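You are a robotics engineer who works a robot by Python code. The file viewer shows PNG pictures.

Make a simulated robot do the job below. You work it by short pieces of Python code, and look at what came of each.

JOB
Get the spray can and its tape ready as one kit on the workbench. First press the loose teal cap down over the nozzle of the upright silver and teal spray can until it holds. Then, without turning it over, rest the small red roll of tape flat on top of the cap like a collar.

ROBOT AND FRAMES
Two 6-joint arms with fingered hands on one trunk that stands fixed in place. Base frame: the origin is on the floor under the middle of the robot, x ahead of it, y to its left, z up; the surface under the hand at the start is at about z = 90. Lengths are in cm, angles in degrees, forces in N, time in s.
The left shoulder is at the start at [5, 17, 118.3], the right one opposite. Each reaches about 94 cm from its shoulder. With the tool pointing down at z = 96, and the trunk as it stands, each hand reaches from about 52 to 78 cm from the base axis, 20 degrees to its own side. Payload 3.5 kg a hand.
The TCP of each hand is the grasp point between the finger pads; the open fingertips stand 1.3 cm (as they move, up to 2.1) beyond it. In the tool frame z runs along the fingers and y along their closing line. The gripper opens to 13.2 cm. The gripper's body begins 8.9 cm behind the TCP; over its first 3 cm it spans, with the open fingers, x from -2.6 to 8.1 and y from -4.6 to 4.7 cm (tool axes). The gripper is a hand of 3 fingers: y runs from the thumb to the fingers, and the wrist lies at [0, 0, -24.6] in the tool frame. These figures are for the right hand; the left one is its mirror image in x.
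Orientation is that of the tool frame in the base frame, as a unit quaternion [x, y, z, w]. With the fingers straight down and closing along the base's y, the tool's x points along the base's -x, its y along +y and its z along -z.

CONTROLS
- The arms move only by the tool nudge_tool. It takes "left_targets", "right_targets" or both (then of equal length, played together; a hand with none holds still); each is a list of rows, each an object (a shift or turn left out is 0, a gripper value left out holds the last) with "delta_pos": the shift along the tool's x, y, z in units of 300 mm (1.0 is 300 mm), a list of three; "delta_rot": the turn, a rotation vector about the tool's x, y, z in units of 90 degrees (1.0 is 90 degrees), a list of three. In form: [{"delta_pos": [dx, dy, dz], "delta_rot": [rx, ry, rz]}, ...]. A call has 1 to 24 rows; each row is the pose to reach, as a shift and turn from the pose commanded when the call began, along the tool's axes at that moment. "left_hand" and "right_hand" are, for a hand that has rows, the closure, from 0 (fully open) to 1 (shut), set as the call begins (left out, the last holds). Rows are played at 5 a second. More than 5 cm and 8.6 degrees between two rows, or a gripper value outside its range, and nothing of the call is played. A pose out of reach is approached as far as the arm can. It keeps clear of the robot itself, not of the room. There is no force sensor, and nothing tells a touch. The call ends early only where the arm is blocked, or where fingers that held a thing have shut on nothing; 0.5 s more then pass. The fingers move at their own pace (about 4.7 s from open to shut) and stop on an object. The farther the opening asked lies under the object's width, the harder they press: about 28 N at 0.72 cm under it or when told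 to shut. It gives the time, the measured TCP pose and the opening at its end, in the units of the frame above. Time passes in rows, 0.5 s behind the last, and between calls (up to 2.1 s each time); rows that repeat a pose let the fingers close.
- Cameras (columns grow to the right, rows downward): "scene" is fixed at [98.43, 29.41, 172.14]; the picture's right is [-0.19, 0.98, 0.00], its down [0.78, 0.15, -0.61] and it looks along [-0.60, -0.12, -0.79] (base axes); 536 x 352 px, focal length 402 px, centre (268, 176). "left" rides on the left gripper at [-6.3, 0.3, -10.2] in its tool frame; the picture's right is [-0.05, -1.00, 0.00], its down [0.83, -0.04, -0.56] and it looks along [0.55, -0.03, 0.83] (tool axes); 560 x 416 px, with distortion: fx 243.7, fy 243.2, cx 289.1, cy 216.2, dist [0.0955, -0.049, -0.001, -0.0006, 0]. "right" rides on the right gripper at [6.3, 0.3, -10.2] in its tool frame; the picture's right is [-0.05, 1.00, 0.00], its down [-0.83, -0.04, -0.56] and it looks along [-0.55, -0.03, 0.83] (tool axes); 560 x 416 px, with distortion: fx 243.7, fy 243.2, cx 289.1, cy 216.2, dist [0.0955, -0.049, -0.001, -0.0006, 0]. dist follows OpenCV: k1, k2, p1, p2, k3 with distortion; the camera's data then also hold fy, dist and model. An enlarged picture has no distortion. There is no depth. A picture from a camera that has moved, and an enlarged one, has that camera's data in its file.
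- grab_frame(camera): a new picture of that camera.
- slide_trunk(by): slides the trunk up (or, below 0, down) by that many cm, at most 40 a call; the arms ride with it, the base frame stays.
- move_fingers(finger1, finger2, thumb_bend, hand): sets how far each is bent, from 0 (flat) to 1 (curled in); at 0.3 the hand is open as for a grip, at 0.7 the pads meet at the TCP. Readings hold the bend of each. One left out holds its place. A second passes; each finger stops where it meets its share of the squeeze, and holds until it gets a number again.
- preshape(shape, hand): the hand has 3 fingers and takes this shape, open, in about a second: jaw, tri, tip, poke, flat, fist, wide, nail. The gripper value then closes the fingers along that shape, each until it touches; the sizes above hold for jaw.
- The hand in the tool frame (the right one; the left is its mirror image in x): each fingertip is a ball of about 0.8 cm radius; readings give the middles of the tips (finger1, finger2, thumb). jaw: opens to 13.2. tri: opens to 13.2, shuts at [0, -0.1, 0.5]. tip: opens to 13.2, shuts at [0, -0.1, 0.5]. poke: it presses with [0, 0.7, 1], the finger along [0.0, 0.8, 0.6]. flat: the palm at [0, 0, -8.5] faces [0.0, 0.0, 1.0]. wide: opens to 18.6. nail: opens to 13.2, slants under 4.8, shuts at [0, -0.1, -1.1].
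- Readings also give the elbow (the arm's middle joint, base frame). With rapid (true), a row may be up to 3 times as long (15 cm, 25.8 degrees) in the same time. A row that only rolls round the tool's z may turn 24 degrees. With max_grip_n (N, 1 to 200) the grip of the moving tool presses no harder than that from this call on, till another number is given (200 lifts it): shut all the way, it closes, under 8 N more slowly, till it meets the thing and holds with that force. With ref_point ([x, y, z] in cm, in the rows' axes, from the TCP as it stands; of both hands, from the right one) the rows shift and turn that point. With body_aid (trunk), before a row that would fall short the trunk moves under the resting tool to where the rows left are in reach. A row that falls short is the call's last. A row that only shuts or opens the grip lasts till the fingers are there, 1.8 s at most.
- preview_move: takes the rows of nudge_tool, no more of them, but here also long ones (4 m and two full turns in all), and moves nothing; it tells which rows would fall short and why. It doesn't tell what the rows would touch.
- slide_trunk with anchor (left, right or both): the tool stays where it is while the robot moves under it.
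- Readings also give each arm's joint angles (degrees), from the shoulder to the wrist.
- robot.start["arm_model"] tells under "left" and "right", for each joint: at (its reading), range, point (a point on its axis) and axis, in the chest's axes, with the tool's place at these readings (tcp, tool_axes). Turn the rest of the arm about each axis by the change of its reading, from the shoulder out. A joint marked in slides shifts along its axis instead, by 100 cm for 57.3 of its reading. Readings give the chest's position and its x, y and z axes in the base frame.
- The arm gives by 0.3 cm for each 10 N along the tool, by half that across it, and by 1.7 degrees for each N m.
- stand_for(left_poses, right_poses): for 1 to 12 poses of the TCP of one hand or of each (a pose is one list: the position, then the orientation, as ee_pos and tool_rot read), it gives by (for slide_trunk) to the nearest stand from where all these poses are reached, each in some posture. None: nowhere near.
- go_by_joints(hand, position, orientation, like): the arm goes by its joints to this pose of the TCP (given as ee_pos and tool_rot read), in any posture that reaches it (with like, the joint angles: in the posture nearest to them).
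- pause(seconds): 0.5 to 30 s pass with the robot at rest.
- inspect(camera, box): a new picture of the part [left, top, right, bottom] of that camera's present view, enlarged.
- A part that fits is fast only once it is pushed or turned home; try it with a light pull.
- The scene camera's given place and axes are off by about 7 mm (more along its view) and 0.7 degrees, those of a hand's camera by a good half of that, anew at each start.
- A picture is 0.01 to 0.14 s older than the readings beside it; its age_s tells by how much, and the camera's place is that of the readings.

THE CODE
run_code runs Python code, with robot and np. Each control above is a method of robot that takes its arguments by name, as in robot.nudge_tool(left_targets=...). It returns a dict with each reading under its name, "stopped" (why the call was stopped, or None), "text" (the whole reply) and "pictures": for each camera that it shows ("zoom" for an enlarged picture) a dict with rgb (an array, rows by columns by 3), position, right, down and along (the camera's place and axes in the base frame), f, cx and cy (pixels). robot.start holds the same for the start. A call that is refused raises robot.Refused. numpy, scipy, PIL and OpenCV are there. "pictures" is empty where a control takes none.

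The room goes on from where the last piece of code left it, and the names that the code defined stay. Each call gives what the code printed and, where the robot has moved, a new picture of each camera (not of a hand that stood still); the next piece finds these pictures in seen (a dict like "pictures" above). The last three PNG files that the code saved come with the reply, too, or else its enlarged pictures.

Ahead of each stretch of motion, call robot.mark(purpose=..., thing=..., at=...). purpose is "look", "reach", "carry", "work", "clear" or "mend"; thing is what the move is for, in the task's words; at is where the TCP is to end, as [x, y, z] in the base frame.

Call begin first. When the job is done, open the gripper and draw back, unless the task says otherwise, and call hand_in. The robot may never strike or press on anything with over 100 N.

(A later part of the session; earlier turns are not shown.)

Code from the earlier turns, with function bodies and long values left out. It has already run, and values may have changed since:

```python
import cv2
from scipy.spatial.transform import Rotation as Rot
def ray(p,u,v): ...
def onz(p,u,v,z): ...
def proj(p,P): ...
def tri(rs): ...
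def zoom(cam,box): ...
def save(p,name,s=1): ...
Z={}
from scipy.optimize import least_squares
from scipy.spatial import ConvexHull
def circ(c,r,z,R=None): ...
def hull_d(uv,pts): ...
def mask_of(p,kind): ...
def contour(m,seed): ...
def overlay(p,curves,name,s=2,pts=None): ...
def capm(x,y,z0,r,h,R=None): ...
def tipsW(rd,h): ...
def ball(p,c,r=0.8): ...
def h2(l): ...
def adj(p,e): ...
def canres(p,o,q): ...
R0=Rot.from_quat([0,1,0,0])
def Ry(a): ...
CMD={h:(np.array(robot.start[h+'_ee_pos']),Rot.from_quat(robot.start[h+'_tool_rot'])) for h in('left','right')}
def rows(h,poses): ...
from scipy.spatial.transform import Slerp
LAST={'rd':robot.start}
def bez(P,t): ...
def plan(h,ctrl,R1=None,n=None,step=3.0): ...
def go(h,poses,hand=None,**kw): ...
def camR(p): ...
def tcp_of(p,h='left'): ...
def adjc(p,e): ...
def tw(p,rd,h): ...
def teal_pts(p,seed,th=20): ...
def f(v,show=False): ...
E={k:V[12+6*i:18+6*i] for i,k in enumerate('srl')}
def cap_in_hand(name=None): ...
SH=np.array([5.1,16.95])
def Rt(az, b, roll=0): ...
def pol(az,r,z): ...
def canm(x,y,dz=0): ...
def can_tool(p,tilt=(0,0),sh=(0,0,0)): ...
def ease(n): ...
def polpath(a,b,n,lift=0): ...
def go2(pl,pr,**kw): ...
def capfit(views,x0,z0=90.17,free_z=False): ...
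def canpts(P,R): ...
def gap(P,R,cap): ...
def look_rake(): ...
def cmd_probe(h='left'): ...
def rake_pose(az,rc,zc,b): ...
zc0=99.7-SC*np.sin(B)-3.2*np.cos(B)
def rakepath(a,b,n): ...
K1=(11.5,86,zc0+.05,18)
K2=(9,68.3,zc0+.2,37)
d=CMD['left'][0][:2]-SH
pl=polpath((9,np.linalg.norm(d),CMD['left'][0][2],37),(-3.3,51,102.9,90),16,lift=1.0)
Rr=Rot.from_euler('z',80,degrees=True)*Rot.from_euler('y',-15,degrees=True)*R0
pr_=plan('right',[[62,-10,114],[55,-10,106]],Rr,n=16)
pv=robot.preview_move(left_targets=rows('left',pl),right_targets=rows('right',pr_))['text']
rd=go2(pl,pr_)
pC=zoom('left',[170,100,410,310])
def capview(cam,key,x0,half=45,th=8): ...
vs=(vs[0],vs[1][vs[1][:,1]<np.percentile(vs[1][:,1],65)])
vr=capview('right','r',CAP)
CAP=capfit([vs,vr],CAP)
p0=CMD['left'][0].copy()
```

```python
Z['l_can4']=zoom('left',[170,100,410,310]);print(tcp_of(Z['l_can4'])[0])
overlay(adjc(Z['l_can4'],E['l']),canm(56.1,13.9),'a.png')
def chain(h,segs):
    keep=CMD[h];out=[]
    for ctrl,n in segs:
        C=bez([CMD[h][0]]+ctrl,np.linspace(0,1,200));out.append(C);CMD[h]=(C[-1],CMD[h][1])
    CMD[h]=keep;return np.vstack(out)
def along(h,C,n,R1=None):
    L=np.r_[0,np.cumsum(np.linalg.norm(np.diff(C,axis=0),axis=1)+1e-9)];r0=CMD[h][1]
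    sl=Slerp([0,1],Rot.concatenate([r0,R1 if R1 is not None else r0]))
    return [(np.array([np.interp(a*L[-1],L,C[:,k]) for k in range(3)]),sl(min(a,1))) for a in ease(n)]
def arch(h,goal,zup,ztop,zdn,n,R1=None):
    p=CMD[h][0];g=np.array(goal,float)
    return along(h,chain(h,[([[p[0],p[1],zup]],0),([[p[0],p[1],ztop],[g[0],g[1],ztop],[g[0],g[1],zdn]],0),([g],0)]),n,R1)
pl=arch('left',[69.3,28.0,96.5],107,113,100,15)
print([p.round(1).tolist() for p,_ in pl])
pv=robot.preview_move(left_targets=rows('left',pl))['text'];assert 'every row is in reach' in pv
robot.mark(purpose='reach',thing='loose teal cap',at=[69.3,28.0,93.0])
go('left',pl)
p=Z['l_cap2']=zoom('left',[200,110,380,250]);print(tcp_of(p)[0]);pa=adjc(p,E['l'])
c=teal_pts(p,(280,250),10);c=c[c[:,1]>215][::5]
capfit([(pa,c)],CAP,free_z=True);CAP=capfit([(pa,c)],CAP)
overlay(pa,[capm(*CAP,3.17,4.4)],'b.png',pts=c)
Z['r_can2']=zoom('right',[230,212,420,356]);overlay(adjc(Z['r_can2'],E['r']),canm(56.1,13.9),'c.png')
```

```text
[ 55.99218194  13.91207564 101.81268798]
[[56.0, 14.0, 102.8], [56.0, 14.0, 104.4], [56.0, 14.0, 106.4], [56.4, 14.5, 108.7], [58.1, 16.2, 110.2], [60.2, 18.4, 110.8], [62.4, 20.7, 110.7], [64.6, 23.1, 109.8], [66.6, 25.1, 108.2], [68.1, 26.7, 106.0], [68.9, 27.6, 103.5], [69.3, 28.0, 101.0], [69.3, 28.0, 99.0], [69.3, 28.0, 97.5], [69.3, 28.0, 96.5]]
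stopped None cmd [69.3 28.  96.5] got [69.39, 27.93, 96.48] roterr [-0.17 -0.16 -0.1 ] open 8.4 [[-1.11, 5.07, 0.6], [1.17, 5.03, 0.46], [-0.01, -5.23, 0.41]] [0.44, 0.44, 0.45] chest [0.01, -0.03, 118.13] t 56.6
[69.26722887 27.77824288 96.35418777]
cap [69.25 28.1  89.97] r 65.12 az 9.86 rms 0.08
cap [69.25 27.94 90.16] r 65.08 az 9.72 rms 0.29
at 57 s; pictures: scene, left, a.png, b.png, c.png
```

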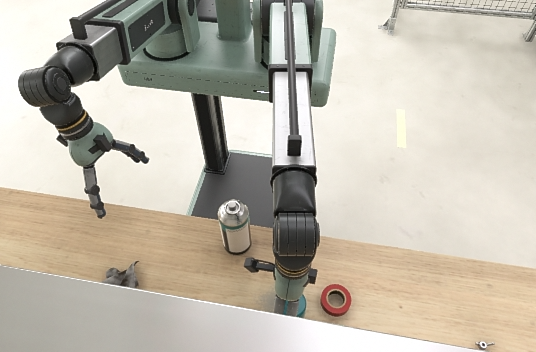

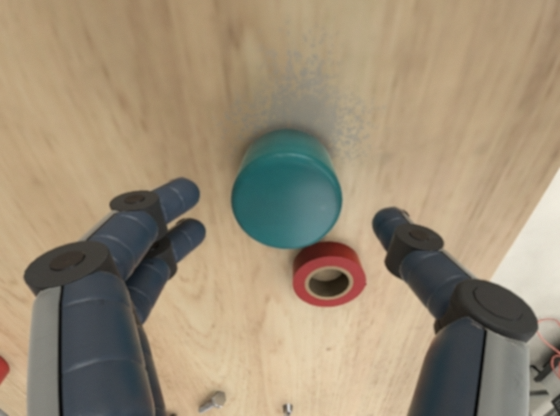

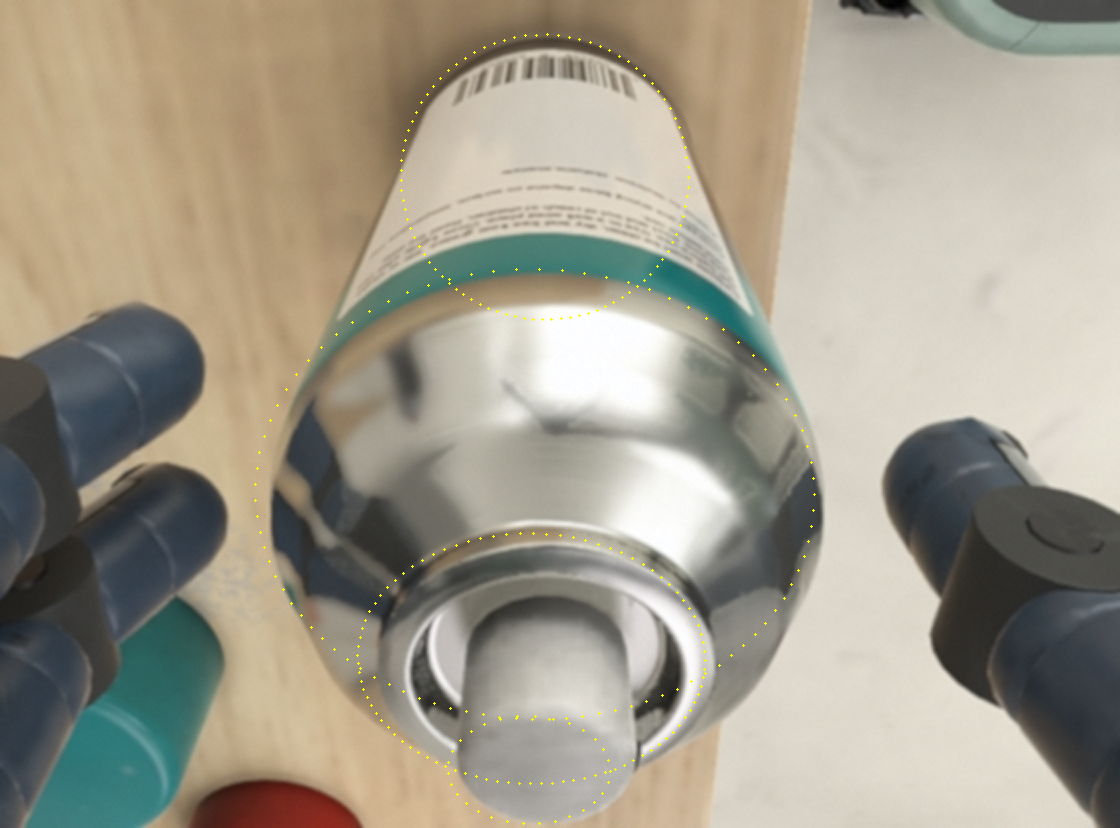

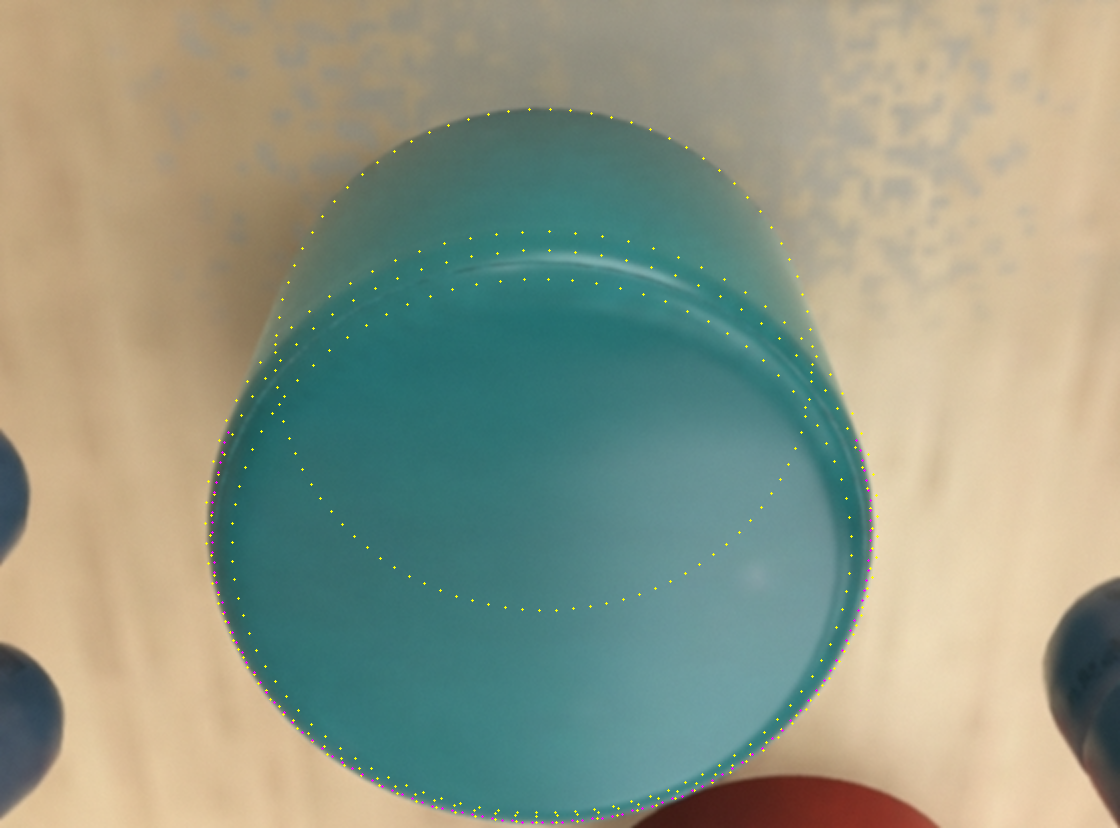

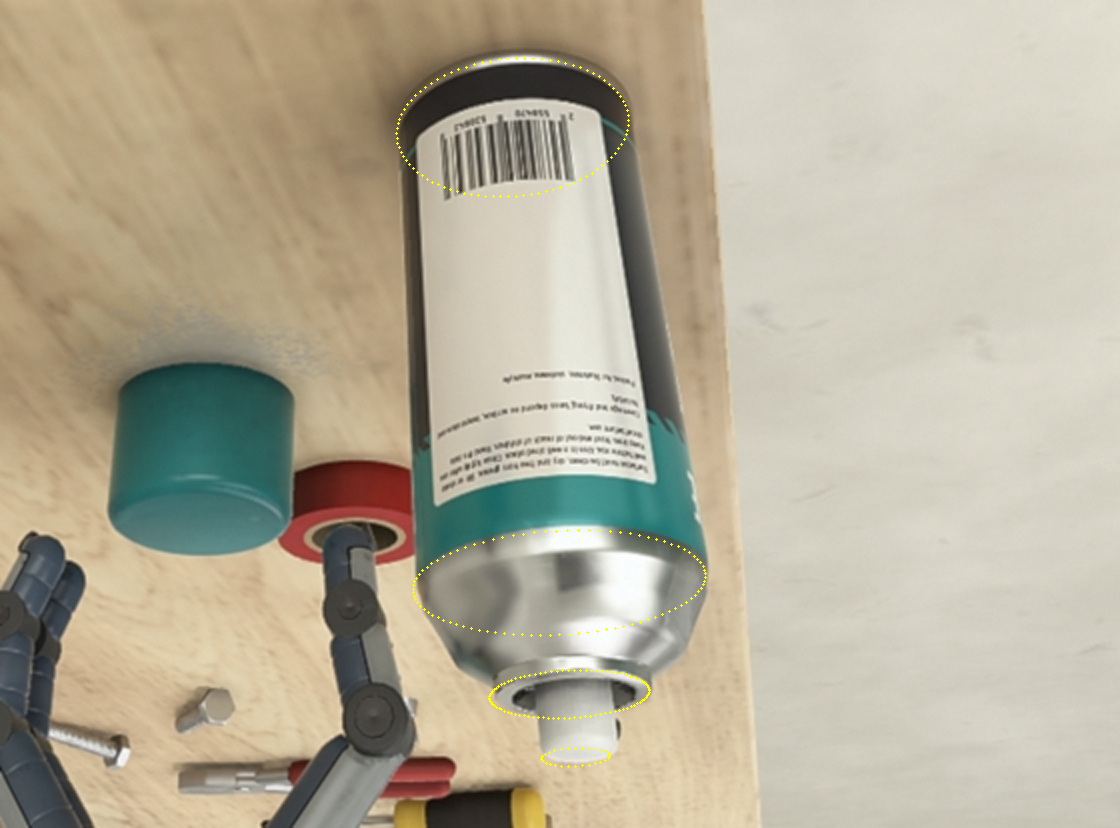

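```python
def edge_pts(p,P,half=7,skip=None):
    # refine the model outline on the strongest nearby colour edge
    uv=proj(p,P);h=ConvexHull(uv);v=uv[h.vertices][::3];c=v.mean(0)
    a=cv2.GaussianBlur(p['rgb'].astype(np.float32),(0,0),.8);from scipy.ndimage import map_coordinates
    out=[];s=np.arange(-half,half+.01,.25)
    for q in v:
        if skip and skip(q,c): continue
        n=(q-c)/np.linalg.norm(q-c);L=q+np.outer(s,n)
        I=np.stack([map_coordinates(a[...,k],[L[:,1],L[:,0]],order=1,mode='nearest') for k in range(3)],1)
        g=np.linalg.norm(np.gradient(I,axis=0),axis=1);out.append(L[np.argmax(np.convolve(g,np.ones(5),'same'))])
    return np.array(out)
def cap_in_hand(name=None,q0=(0,0,3.0)):
    p=zoom('left',[170,125,410,305]);t,R=tcp_of(p);pa=adjc(p,E['l'])
    def M(q): return R.apply(capm(0,0,-2.5,3.17,4.4)*[1,-1,-1]@Rot.from_rotvec(np.radians([q[3],q[4],0])).as_matrix().T+[q[0],q[1],q[2]-2.5])+t
    q=np.r_[q0,0,0]
    for half in(14,6):
        pts=edge_pts(pa,M(q),half)
        r=least_squares(lambda q:np.r_[hull_d(proj(pa,M(q)),pts),q[3:]*.3],q,loss='cauchy');q=r.x
    print('tcp',t.round(2),'cap mid xy, base z, tilt (tool)',q.round(2),'med',np.median(abs(r.fun)).round(2))
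    if name: overlay(pa,[M(q)],name,pts=pts)
    return q
go('left',plan('left',[[69.33,28.2,95],[69.33,28.2,93.1]],n=4),hand=0.42)
q=cap_in_hand('a.png')
```

```text
stopped None cmd [69.33 28.2  93.1 ] got [69.43, 28.18, 92.99] roterr [-0.09 -0.24 -0.1 ] open 7.64 [[-1.25, 4.71, 0.54], [1.2, 4.63, 0.5], [0.02, -4.71, 0.44]] [0.47, 0.47, 0.47] chest [0.0, -0.03, 118.13] t 57.9
tcp [69.38 28.02 92.97] cap mid xy, base z, tilt (tool) [-0.01 -0.04  2.81 -0.12 -1.18] med 0.51
at 58 s; pictures: scene, left, a.png
```

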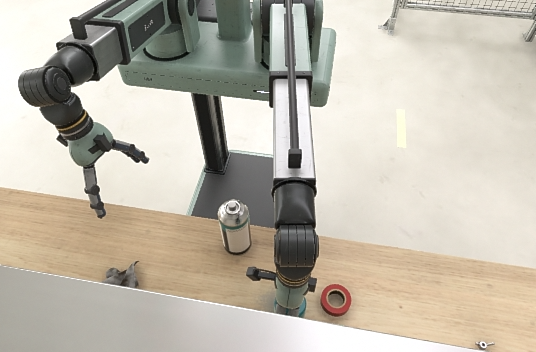

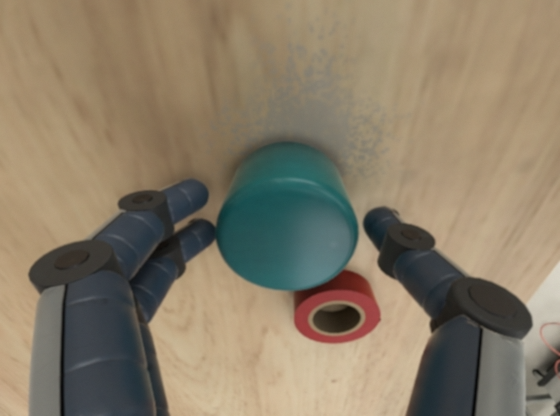

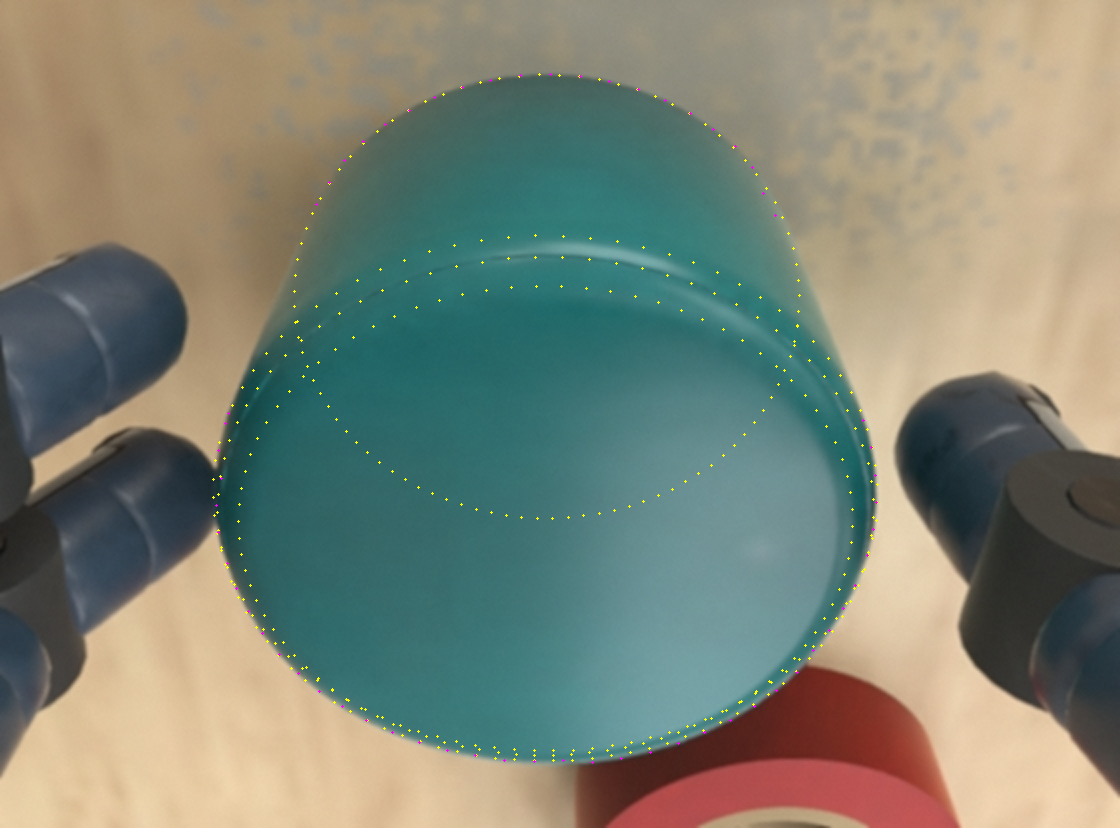

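```python
go('left',[CMD['left']],hand=0.567,max_grip_n=6)
q=cap_in_hand('a.png',q[:3])
if np.abs(q[:2]).max()<.25 and LAST['rd']['left_opening']<6.2:
    robot.mark(purpose='carry',thing='loose teal cap',at=[56.0,13.9,109.8])
    go('left',plan('left',[CMD['left'][0]+[0,0,.7]],n=3))
    q=cap_in_hand('b.png',q[:3])
```

```text
stopped None cmd [69.33 28.2  93.1 ] got [69.43, 28.17, 93.0] roterr [-0.09 -0.24 -0.1 ] open 5.96 [[-1.2, 3.81, 0.48], [1.21, 3.74, 0.52], [0.07, -3.9, 0.44]] [0.52, 0.52, 0.52] chest [0.0, -0.03, 118.13] t 59.0
tcp [69.38 28.01 92.98] cap mid xy, base z, tilt (tool) [-0.02 -0.04  2.76 -0.17 -0.47] med 0.44
stopped None cmd [69.33 28.2  93.8 ] got [69.42, 28.07, 93.63] roterr [-0.09 -0.24 -0.1 ] open 5.97 [[-1.2, 3.81, 0.48], [1.21, 3.74, 0.52], [0.07, -3.9, 0.44]] [0.52, 0.52, 0.52] chest [0.0, -0.03, 118.13] t 60.2
tcp [69.35 28.02 93.66] cap mid xy, base z, tilt (tool) [-0.02 -0.05  2.76 -0.28 -0.54] med 0.38
at 60 s; pictures: scene, left, a.png, b.png
```

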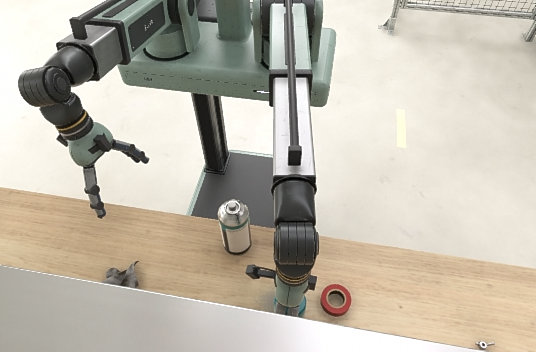

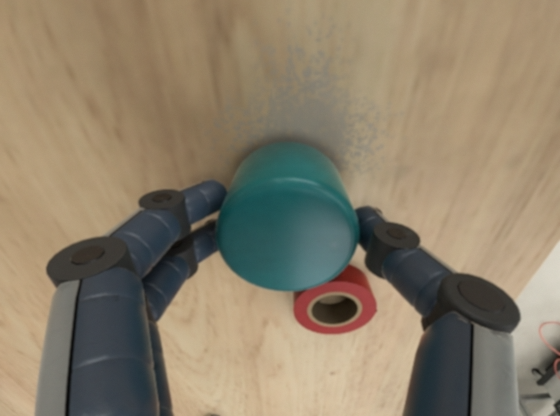

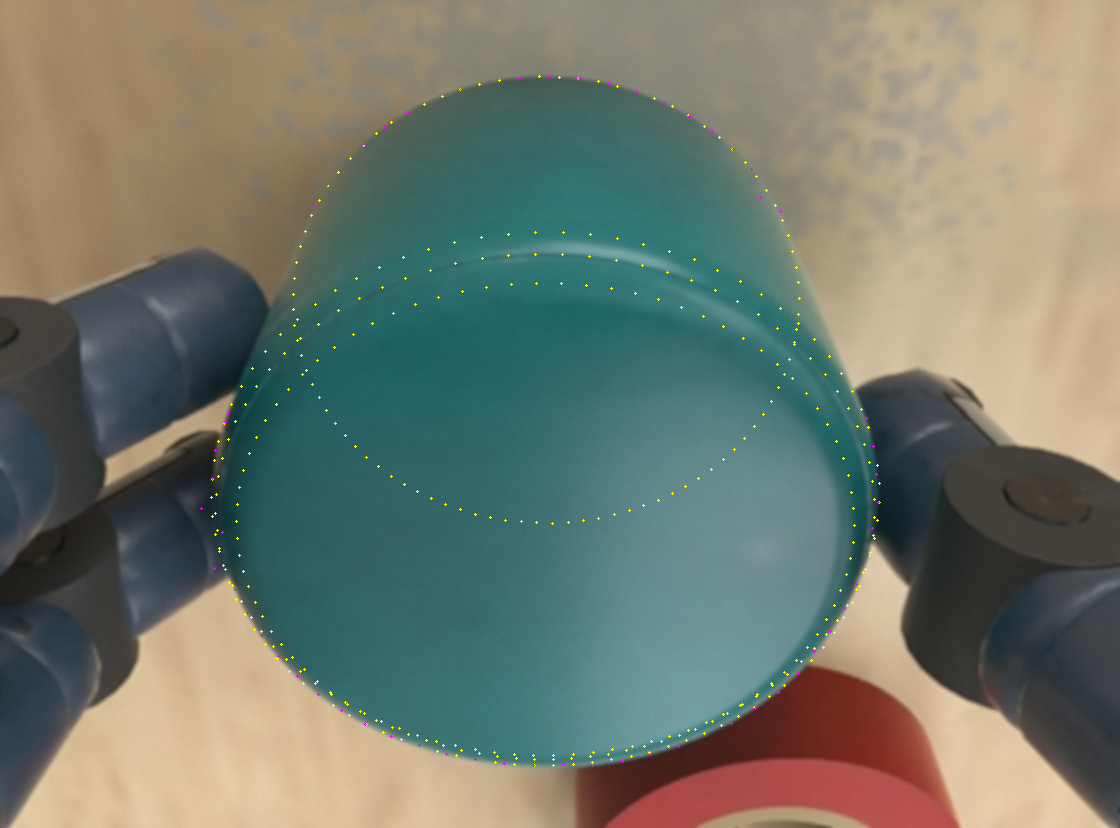

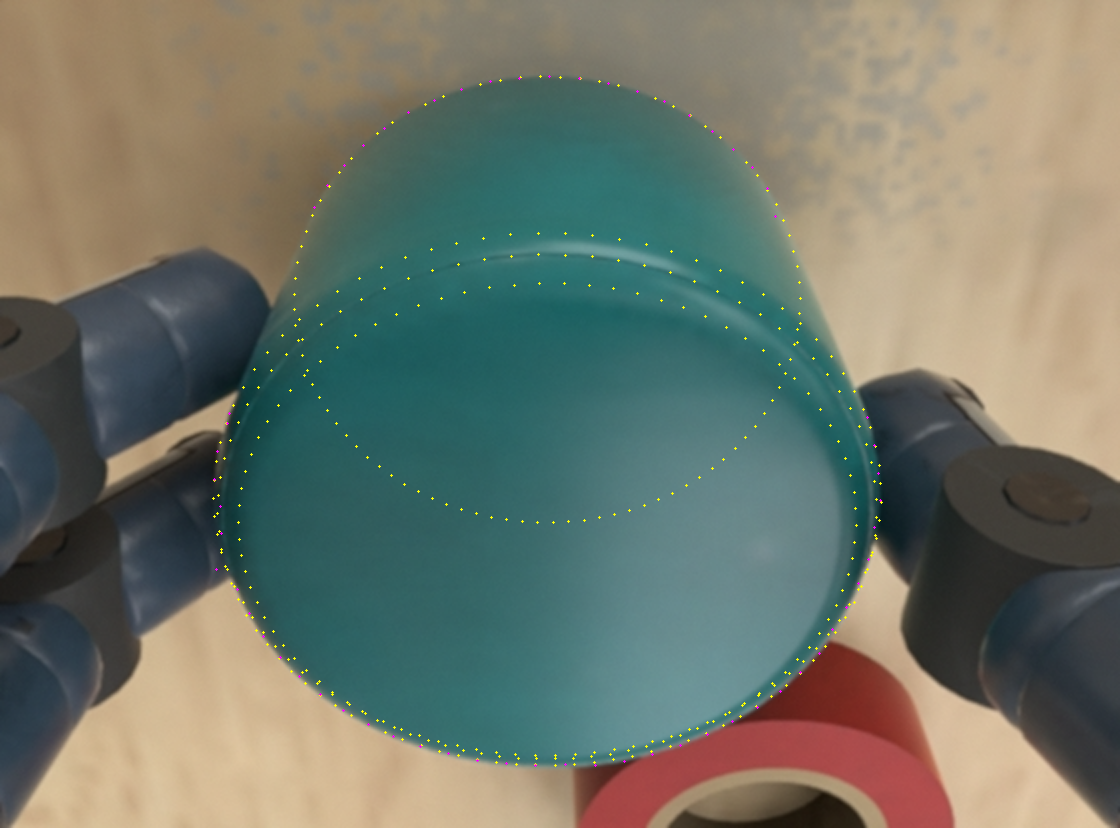

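```python
pl=arch('left',[56.05,14.04,109.8],100,113.5,110.3,15)
print([p.round(1).tolist() for p,_ in pl])
pv=robot.preview_move(left_targets=rows('left',pl))['text'];assert 'every row is in reach' in pv
assert all(p[2]>109.7 for p,_ in pl if np.hypot(p[0]-56,p[1]-14)<8)
robot.mark(purpose='carry',thing='loose teal cap',at=[56.05,14.04,109.8])
go('left',pl)
q=cap_in_hand(None,q[:3])
p=Z['l_over']=zoom('left',[190,80,390,230]);t,R=tcp_of(p)
capW=R.apply(capm(0,0,0,3.17,4.4)*[1,-1,-1]+q[:3])+t
overlay(adjc(p,E['l']),canm(t[0],t[1])[:2],'a.png')
p=Z['r_over']=zoom('right',[250,295,410,415]);overlay(adjc(p,E['r']),canm(t[0],t[1])+[capW],'b.png')
p=Z['s_over']=zoom('scene',[180,170,290,260]);overlay(adjc(p,E['s']),canm(t[0],t[1])[:2]+[capW[:360]],'c.png')
```

```text
[[69.3, 28.2, 94.7], [69.3, 28.2, 96.1], [69.3, 28.2, 98.0], [69.3, 28.2, 100.3], [69.1, 27.9, 102.9], [68.4, 27.2, 105.6], [67.1, 25.8, 108.0], [65.4, 24.0, 109.9], [63.4, 21.9, 111.1], [61.5, 19.9, 111.8], [59.7, 18.0, 112.0], [58.2, 16.3, 111.9], [56.9, 14.9, 111.5], [56.1, 14.1, 110.7], [56.0, 14.0, 109.8]]
stopped None cmd [ 56.05  14.04 109.8 ] got [56.02, 13.87, 109.9] roterr [-0.09 -0.24 -0.1 ] open 5.97 [[-1.2, 3.81, 0.48], [1.21, 3.74, 0.52], [0.07, -3.9, 0.44]] [0.52, 0.52, 0.52] chest [-0.01, -0.05, 118.13] t 63.6
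tcp [ 56.02  13.83 109.91] cap mid xy, base z, tilt (tool) [-0.01 -0.05  2.77 -0.35 -0.38] med 0.44
at 64 s; pictures: scene, left, a.png, b.png, c.png
```

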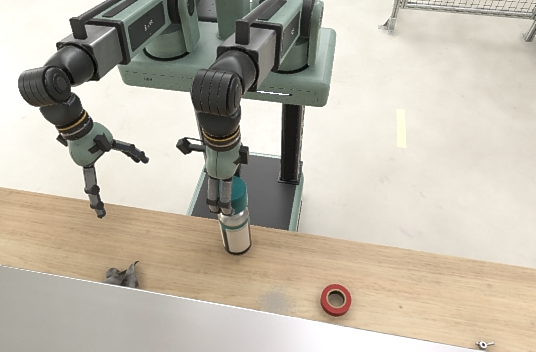

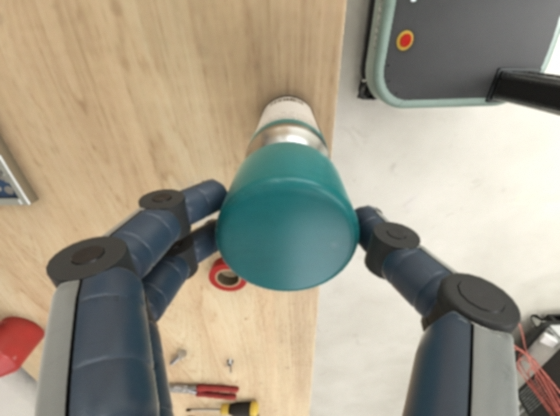

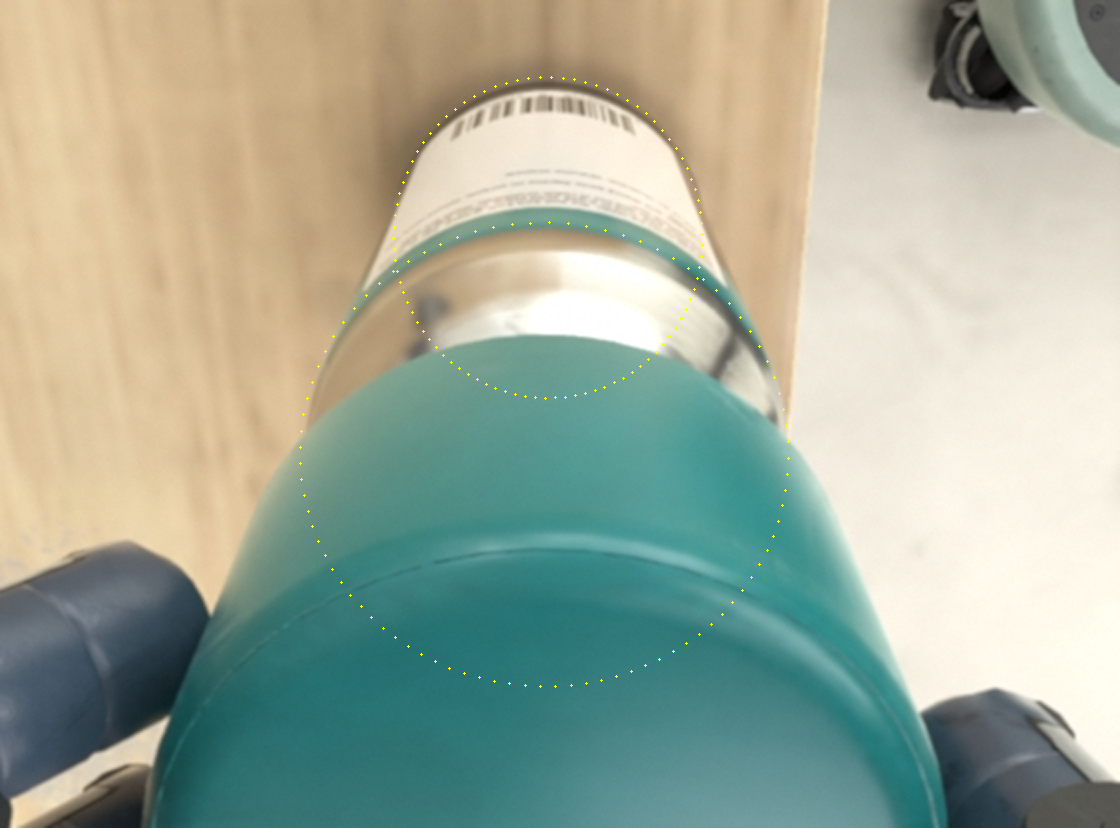

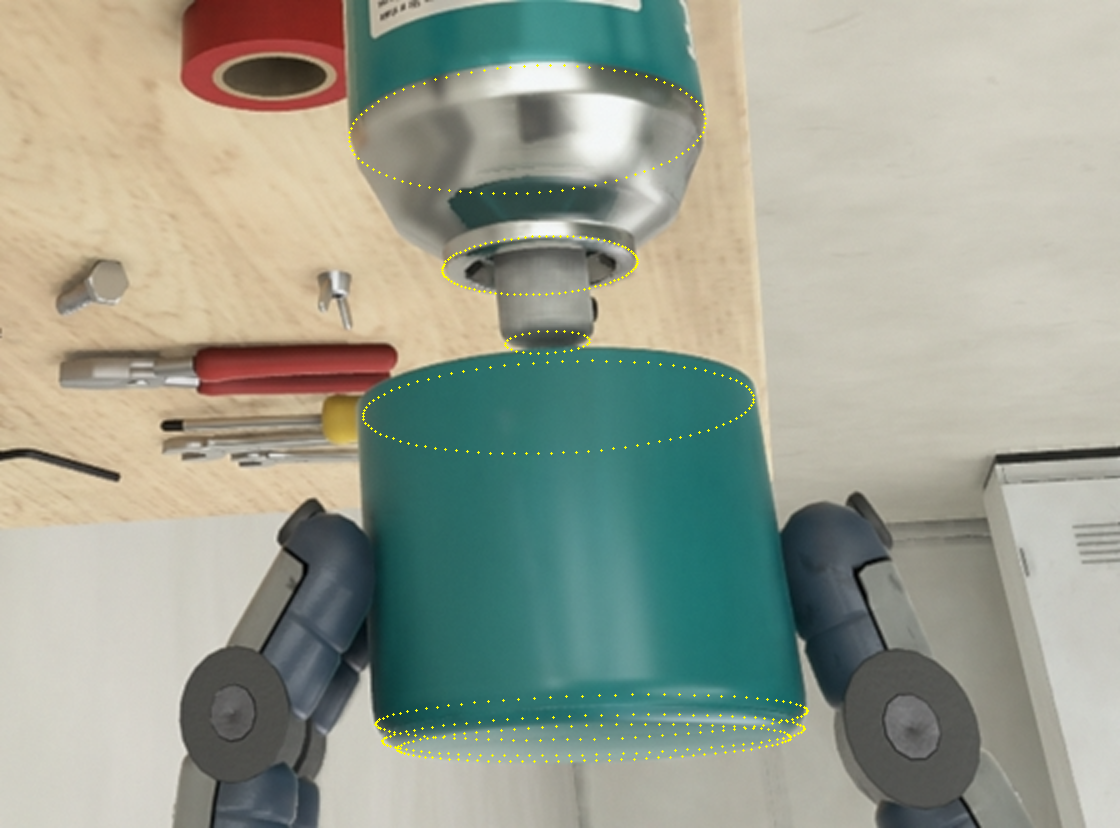

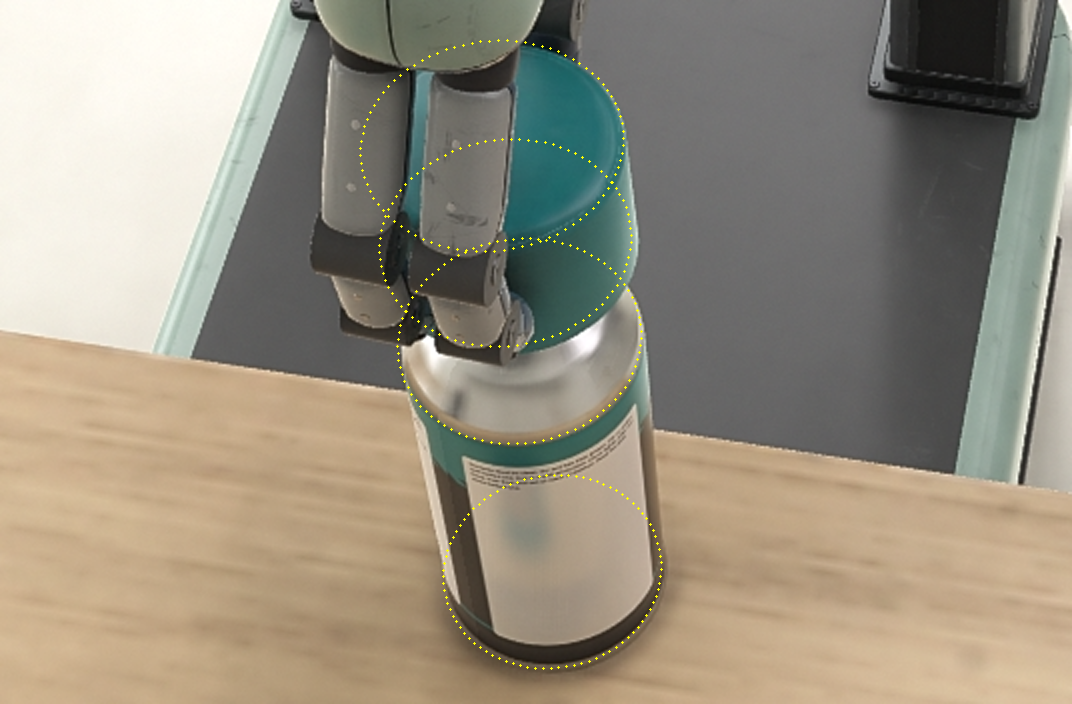

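```python
robot.mark(purpose='work',thing='teal cap on the spray can',at=[56.05,14.1,105.8])
go('left',plan('left',[[56.07,14.1,105.8]],n=7))
def seatlook(name='b.png'):
    global q
    q=cap_in_hand('a.png',q[:3])
    p=zoom('right',[265,290,395,387]);overlay(adjc(p,E['r']),[circ([56.02,13.9,0],3.2,102.65)],name);return p
s1=seatlook()
```

```text
stopped None cmd [ 56.07  14.1  105.8 ] got [56.05, 14.0, 105.94] roterr [-0.09 -0.24 -0.1 ] open 5.96 [[-1.27, 3.68, 0.47], [1.24, 3.69, 0.57], [0.07, -3.9, 0.44]] [0.52, 0.52, 0.52] chest [-0.1, -0.18, 118.06] t 65.3
tcp [ 55.95  14.03 105.91] cap mid xy, base z, tilt (tool) [-0.22 -0.01  2.59  2.01  1.02] med 0.57
at 65 s; pictures: scene, left, a.png, b.png
```

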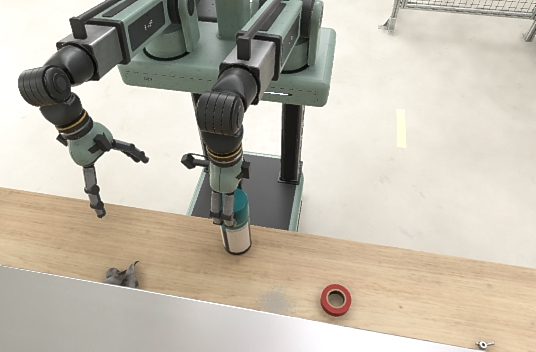

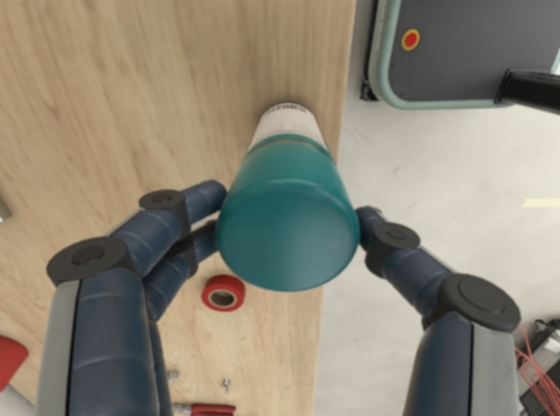

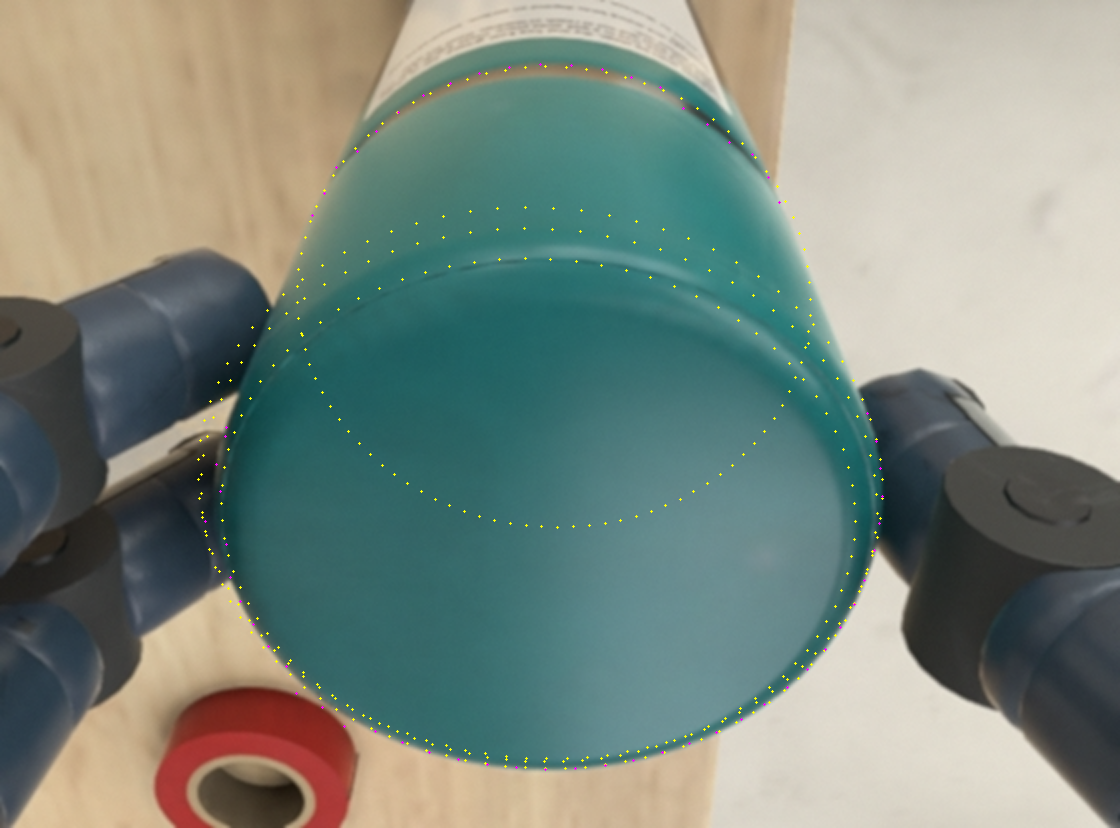

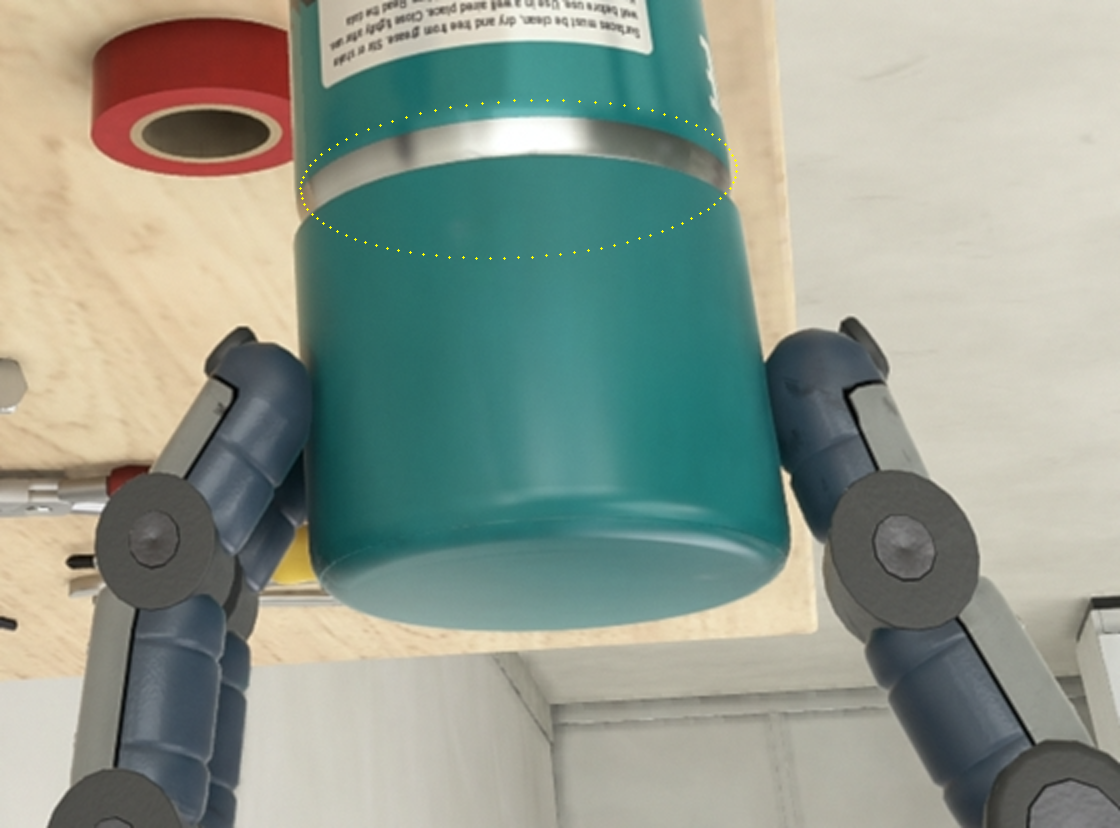

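```python
def band(p):
    a=cv2.GaussianBlur(p['rgb'].astype(np.float32),(0,0),.7);out=[]
    for u in(185,230,265,300,340):
        col=a[35:140,u-2:u+3].mean(1);s=(col[:,1]-col[:,0])/(col[:,1]+1);w=np.where(s<.2)[0]
        w=w[w>14];out.append((int(w.min()+35),int(w.max()+35)) if len(w) else None)
    return out
print(band(s1))
go('left',[CMD['left']],hand=0.578,max_grip_n=14)
robot.mark(purpose='work',thing='teal cap on the spray can',at=[56.07,14.08,105.0])
go('left',plan('left',[[56.07,14.08,105.0]],n=5))
def seatlook():
    p=zoom('left',[170,125,410,305]);print(tcp_of(p)[0]);save(p,'a.png',2)
    p=zoom('right',[265,290,395,387]);save(p,'b.png',2);print(band(p));return p
s2=seatlook()
```

```text
[(72, 90), (61, 80), (58, 76), (61, 77), (70, 84)]
stopped None cmd [ 56.07  14.1  105.8 ] got [56.05, 14.01, 105.93] roterr [-0.09 -0.24 -0.1 ] open 5.84 [[-1.27, 3.68, 0.47], [1.24, 3.69, 0.57], [0.07, -3.9, 0.44]] [0.52, 0.52, 0.52] chest [-0.1, -0.17, 118.05] t 66.2
stopped None cmd [ 56.07  14.08 105.  ] got [55.99, 13.94, 105.68] roterr [-0.25 -0.4  -0.26] open 5.85 [[-1.27, 3.68, 0.47], [1.24, 3.69, 0.57], [0.07, -3.9, 0.44]] [0.52, 0.53, 0.52] chest [-0.04, -0.13, 118.21] t 67.5
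[ 56.07782465  13.99663563 105.63376301]
[(71, 84), (61, 75), (58, 72), (61, 72), (71, 81)]
at 68 s; pictures: scene, a.png, b.png
```

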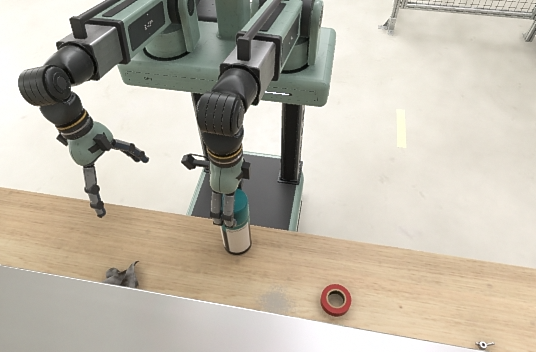

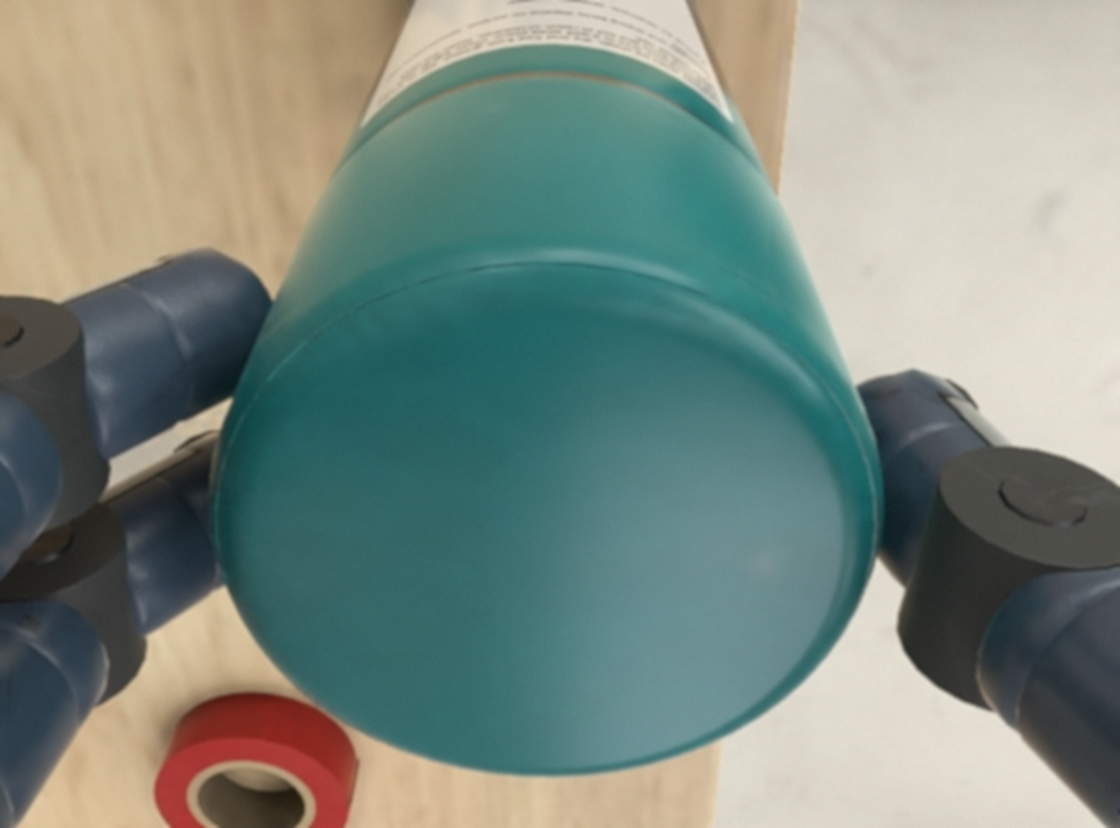

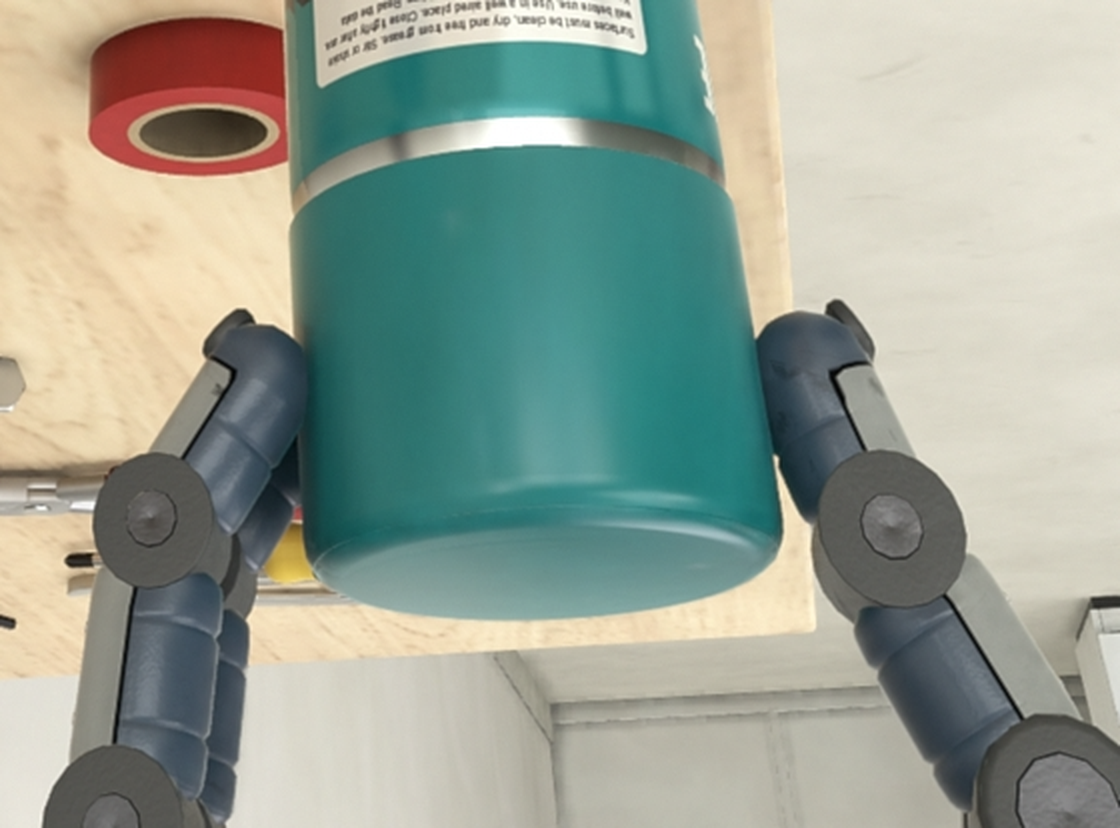

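```python
robot.mark(purpose='work',thing='teal cap on the spray can',at=[56.03,14.08,104.55])
go('left',plan('left',[[56.03,14.08,104.55]],n=3))
s3=seatlook()
```

```text
stopped None cmd [ 56.03  14.08 104.55] got [56.06, 14.06, 105.47] roterr [-0.26 -0.56 -0.26] open 5.85 [[-1.27, 3.68, 0.47], [1.24, 3.69, 0.57], [0.01, -3.77, 0.42]] [0.52, 0.52, 0.51] chest [-0.04, -0.1, 118.21] t 68.4
[ 55.97818711  14.05235282 105.36712884]
[(71, 84), (60, 74), (57, 71), (61, 72), (70, 80)]
at 68 s; pictures: scene, left, a.png, b.png
```

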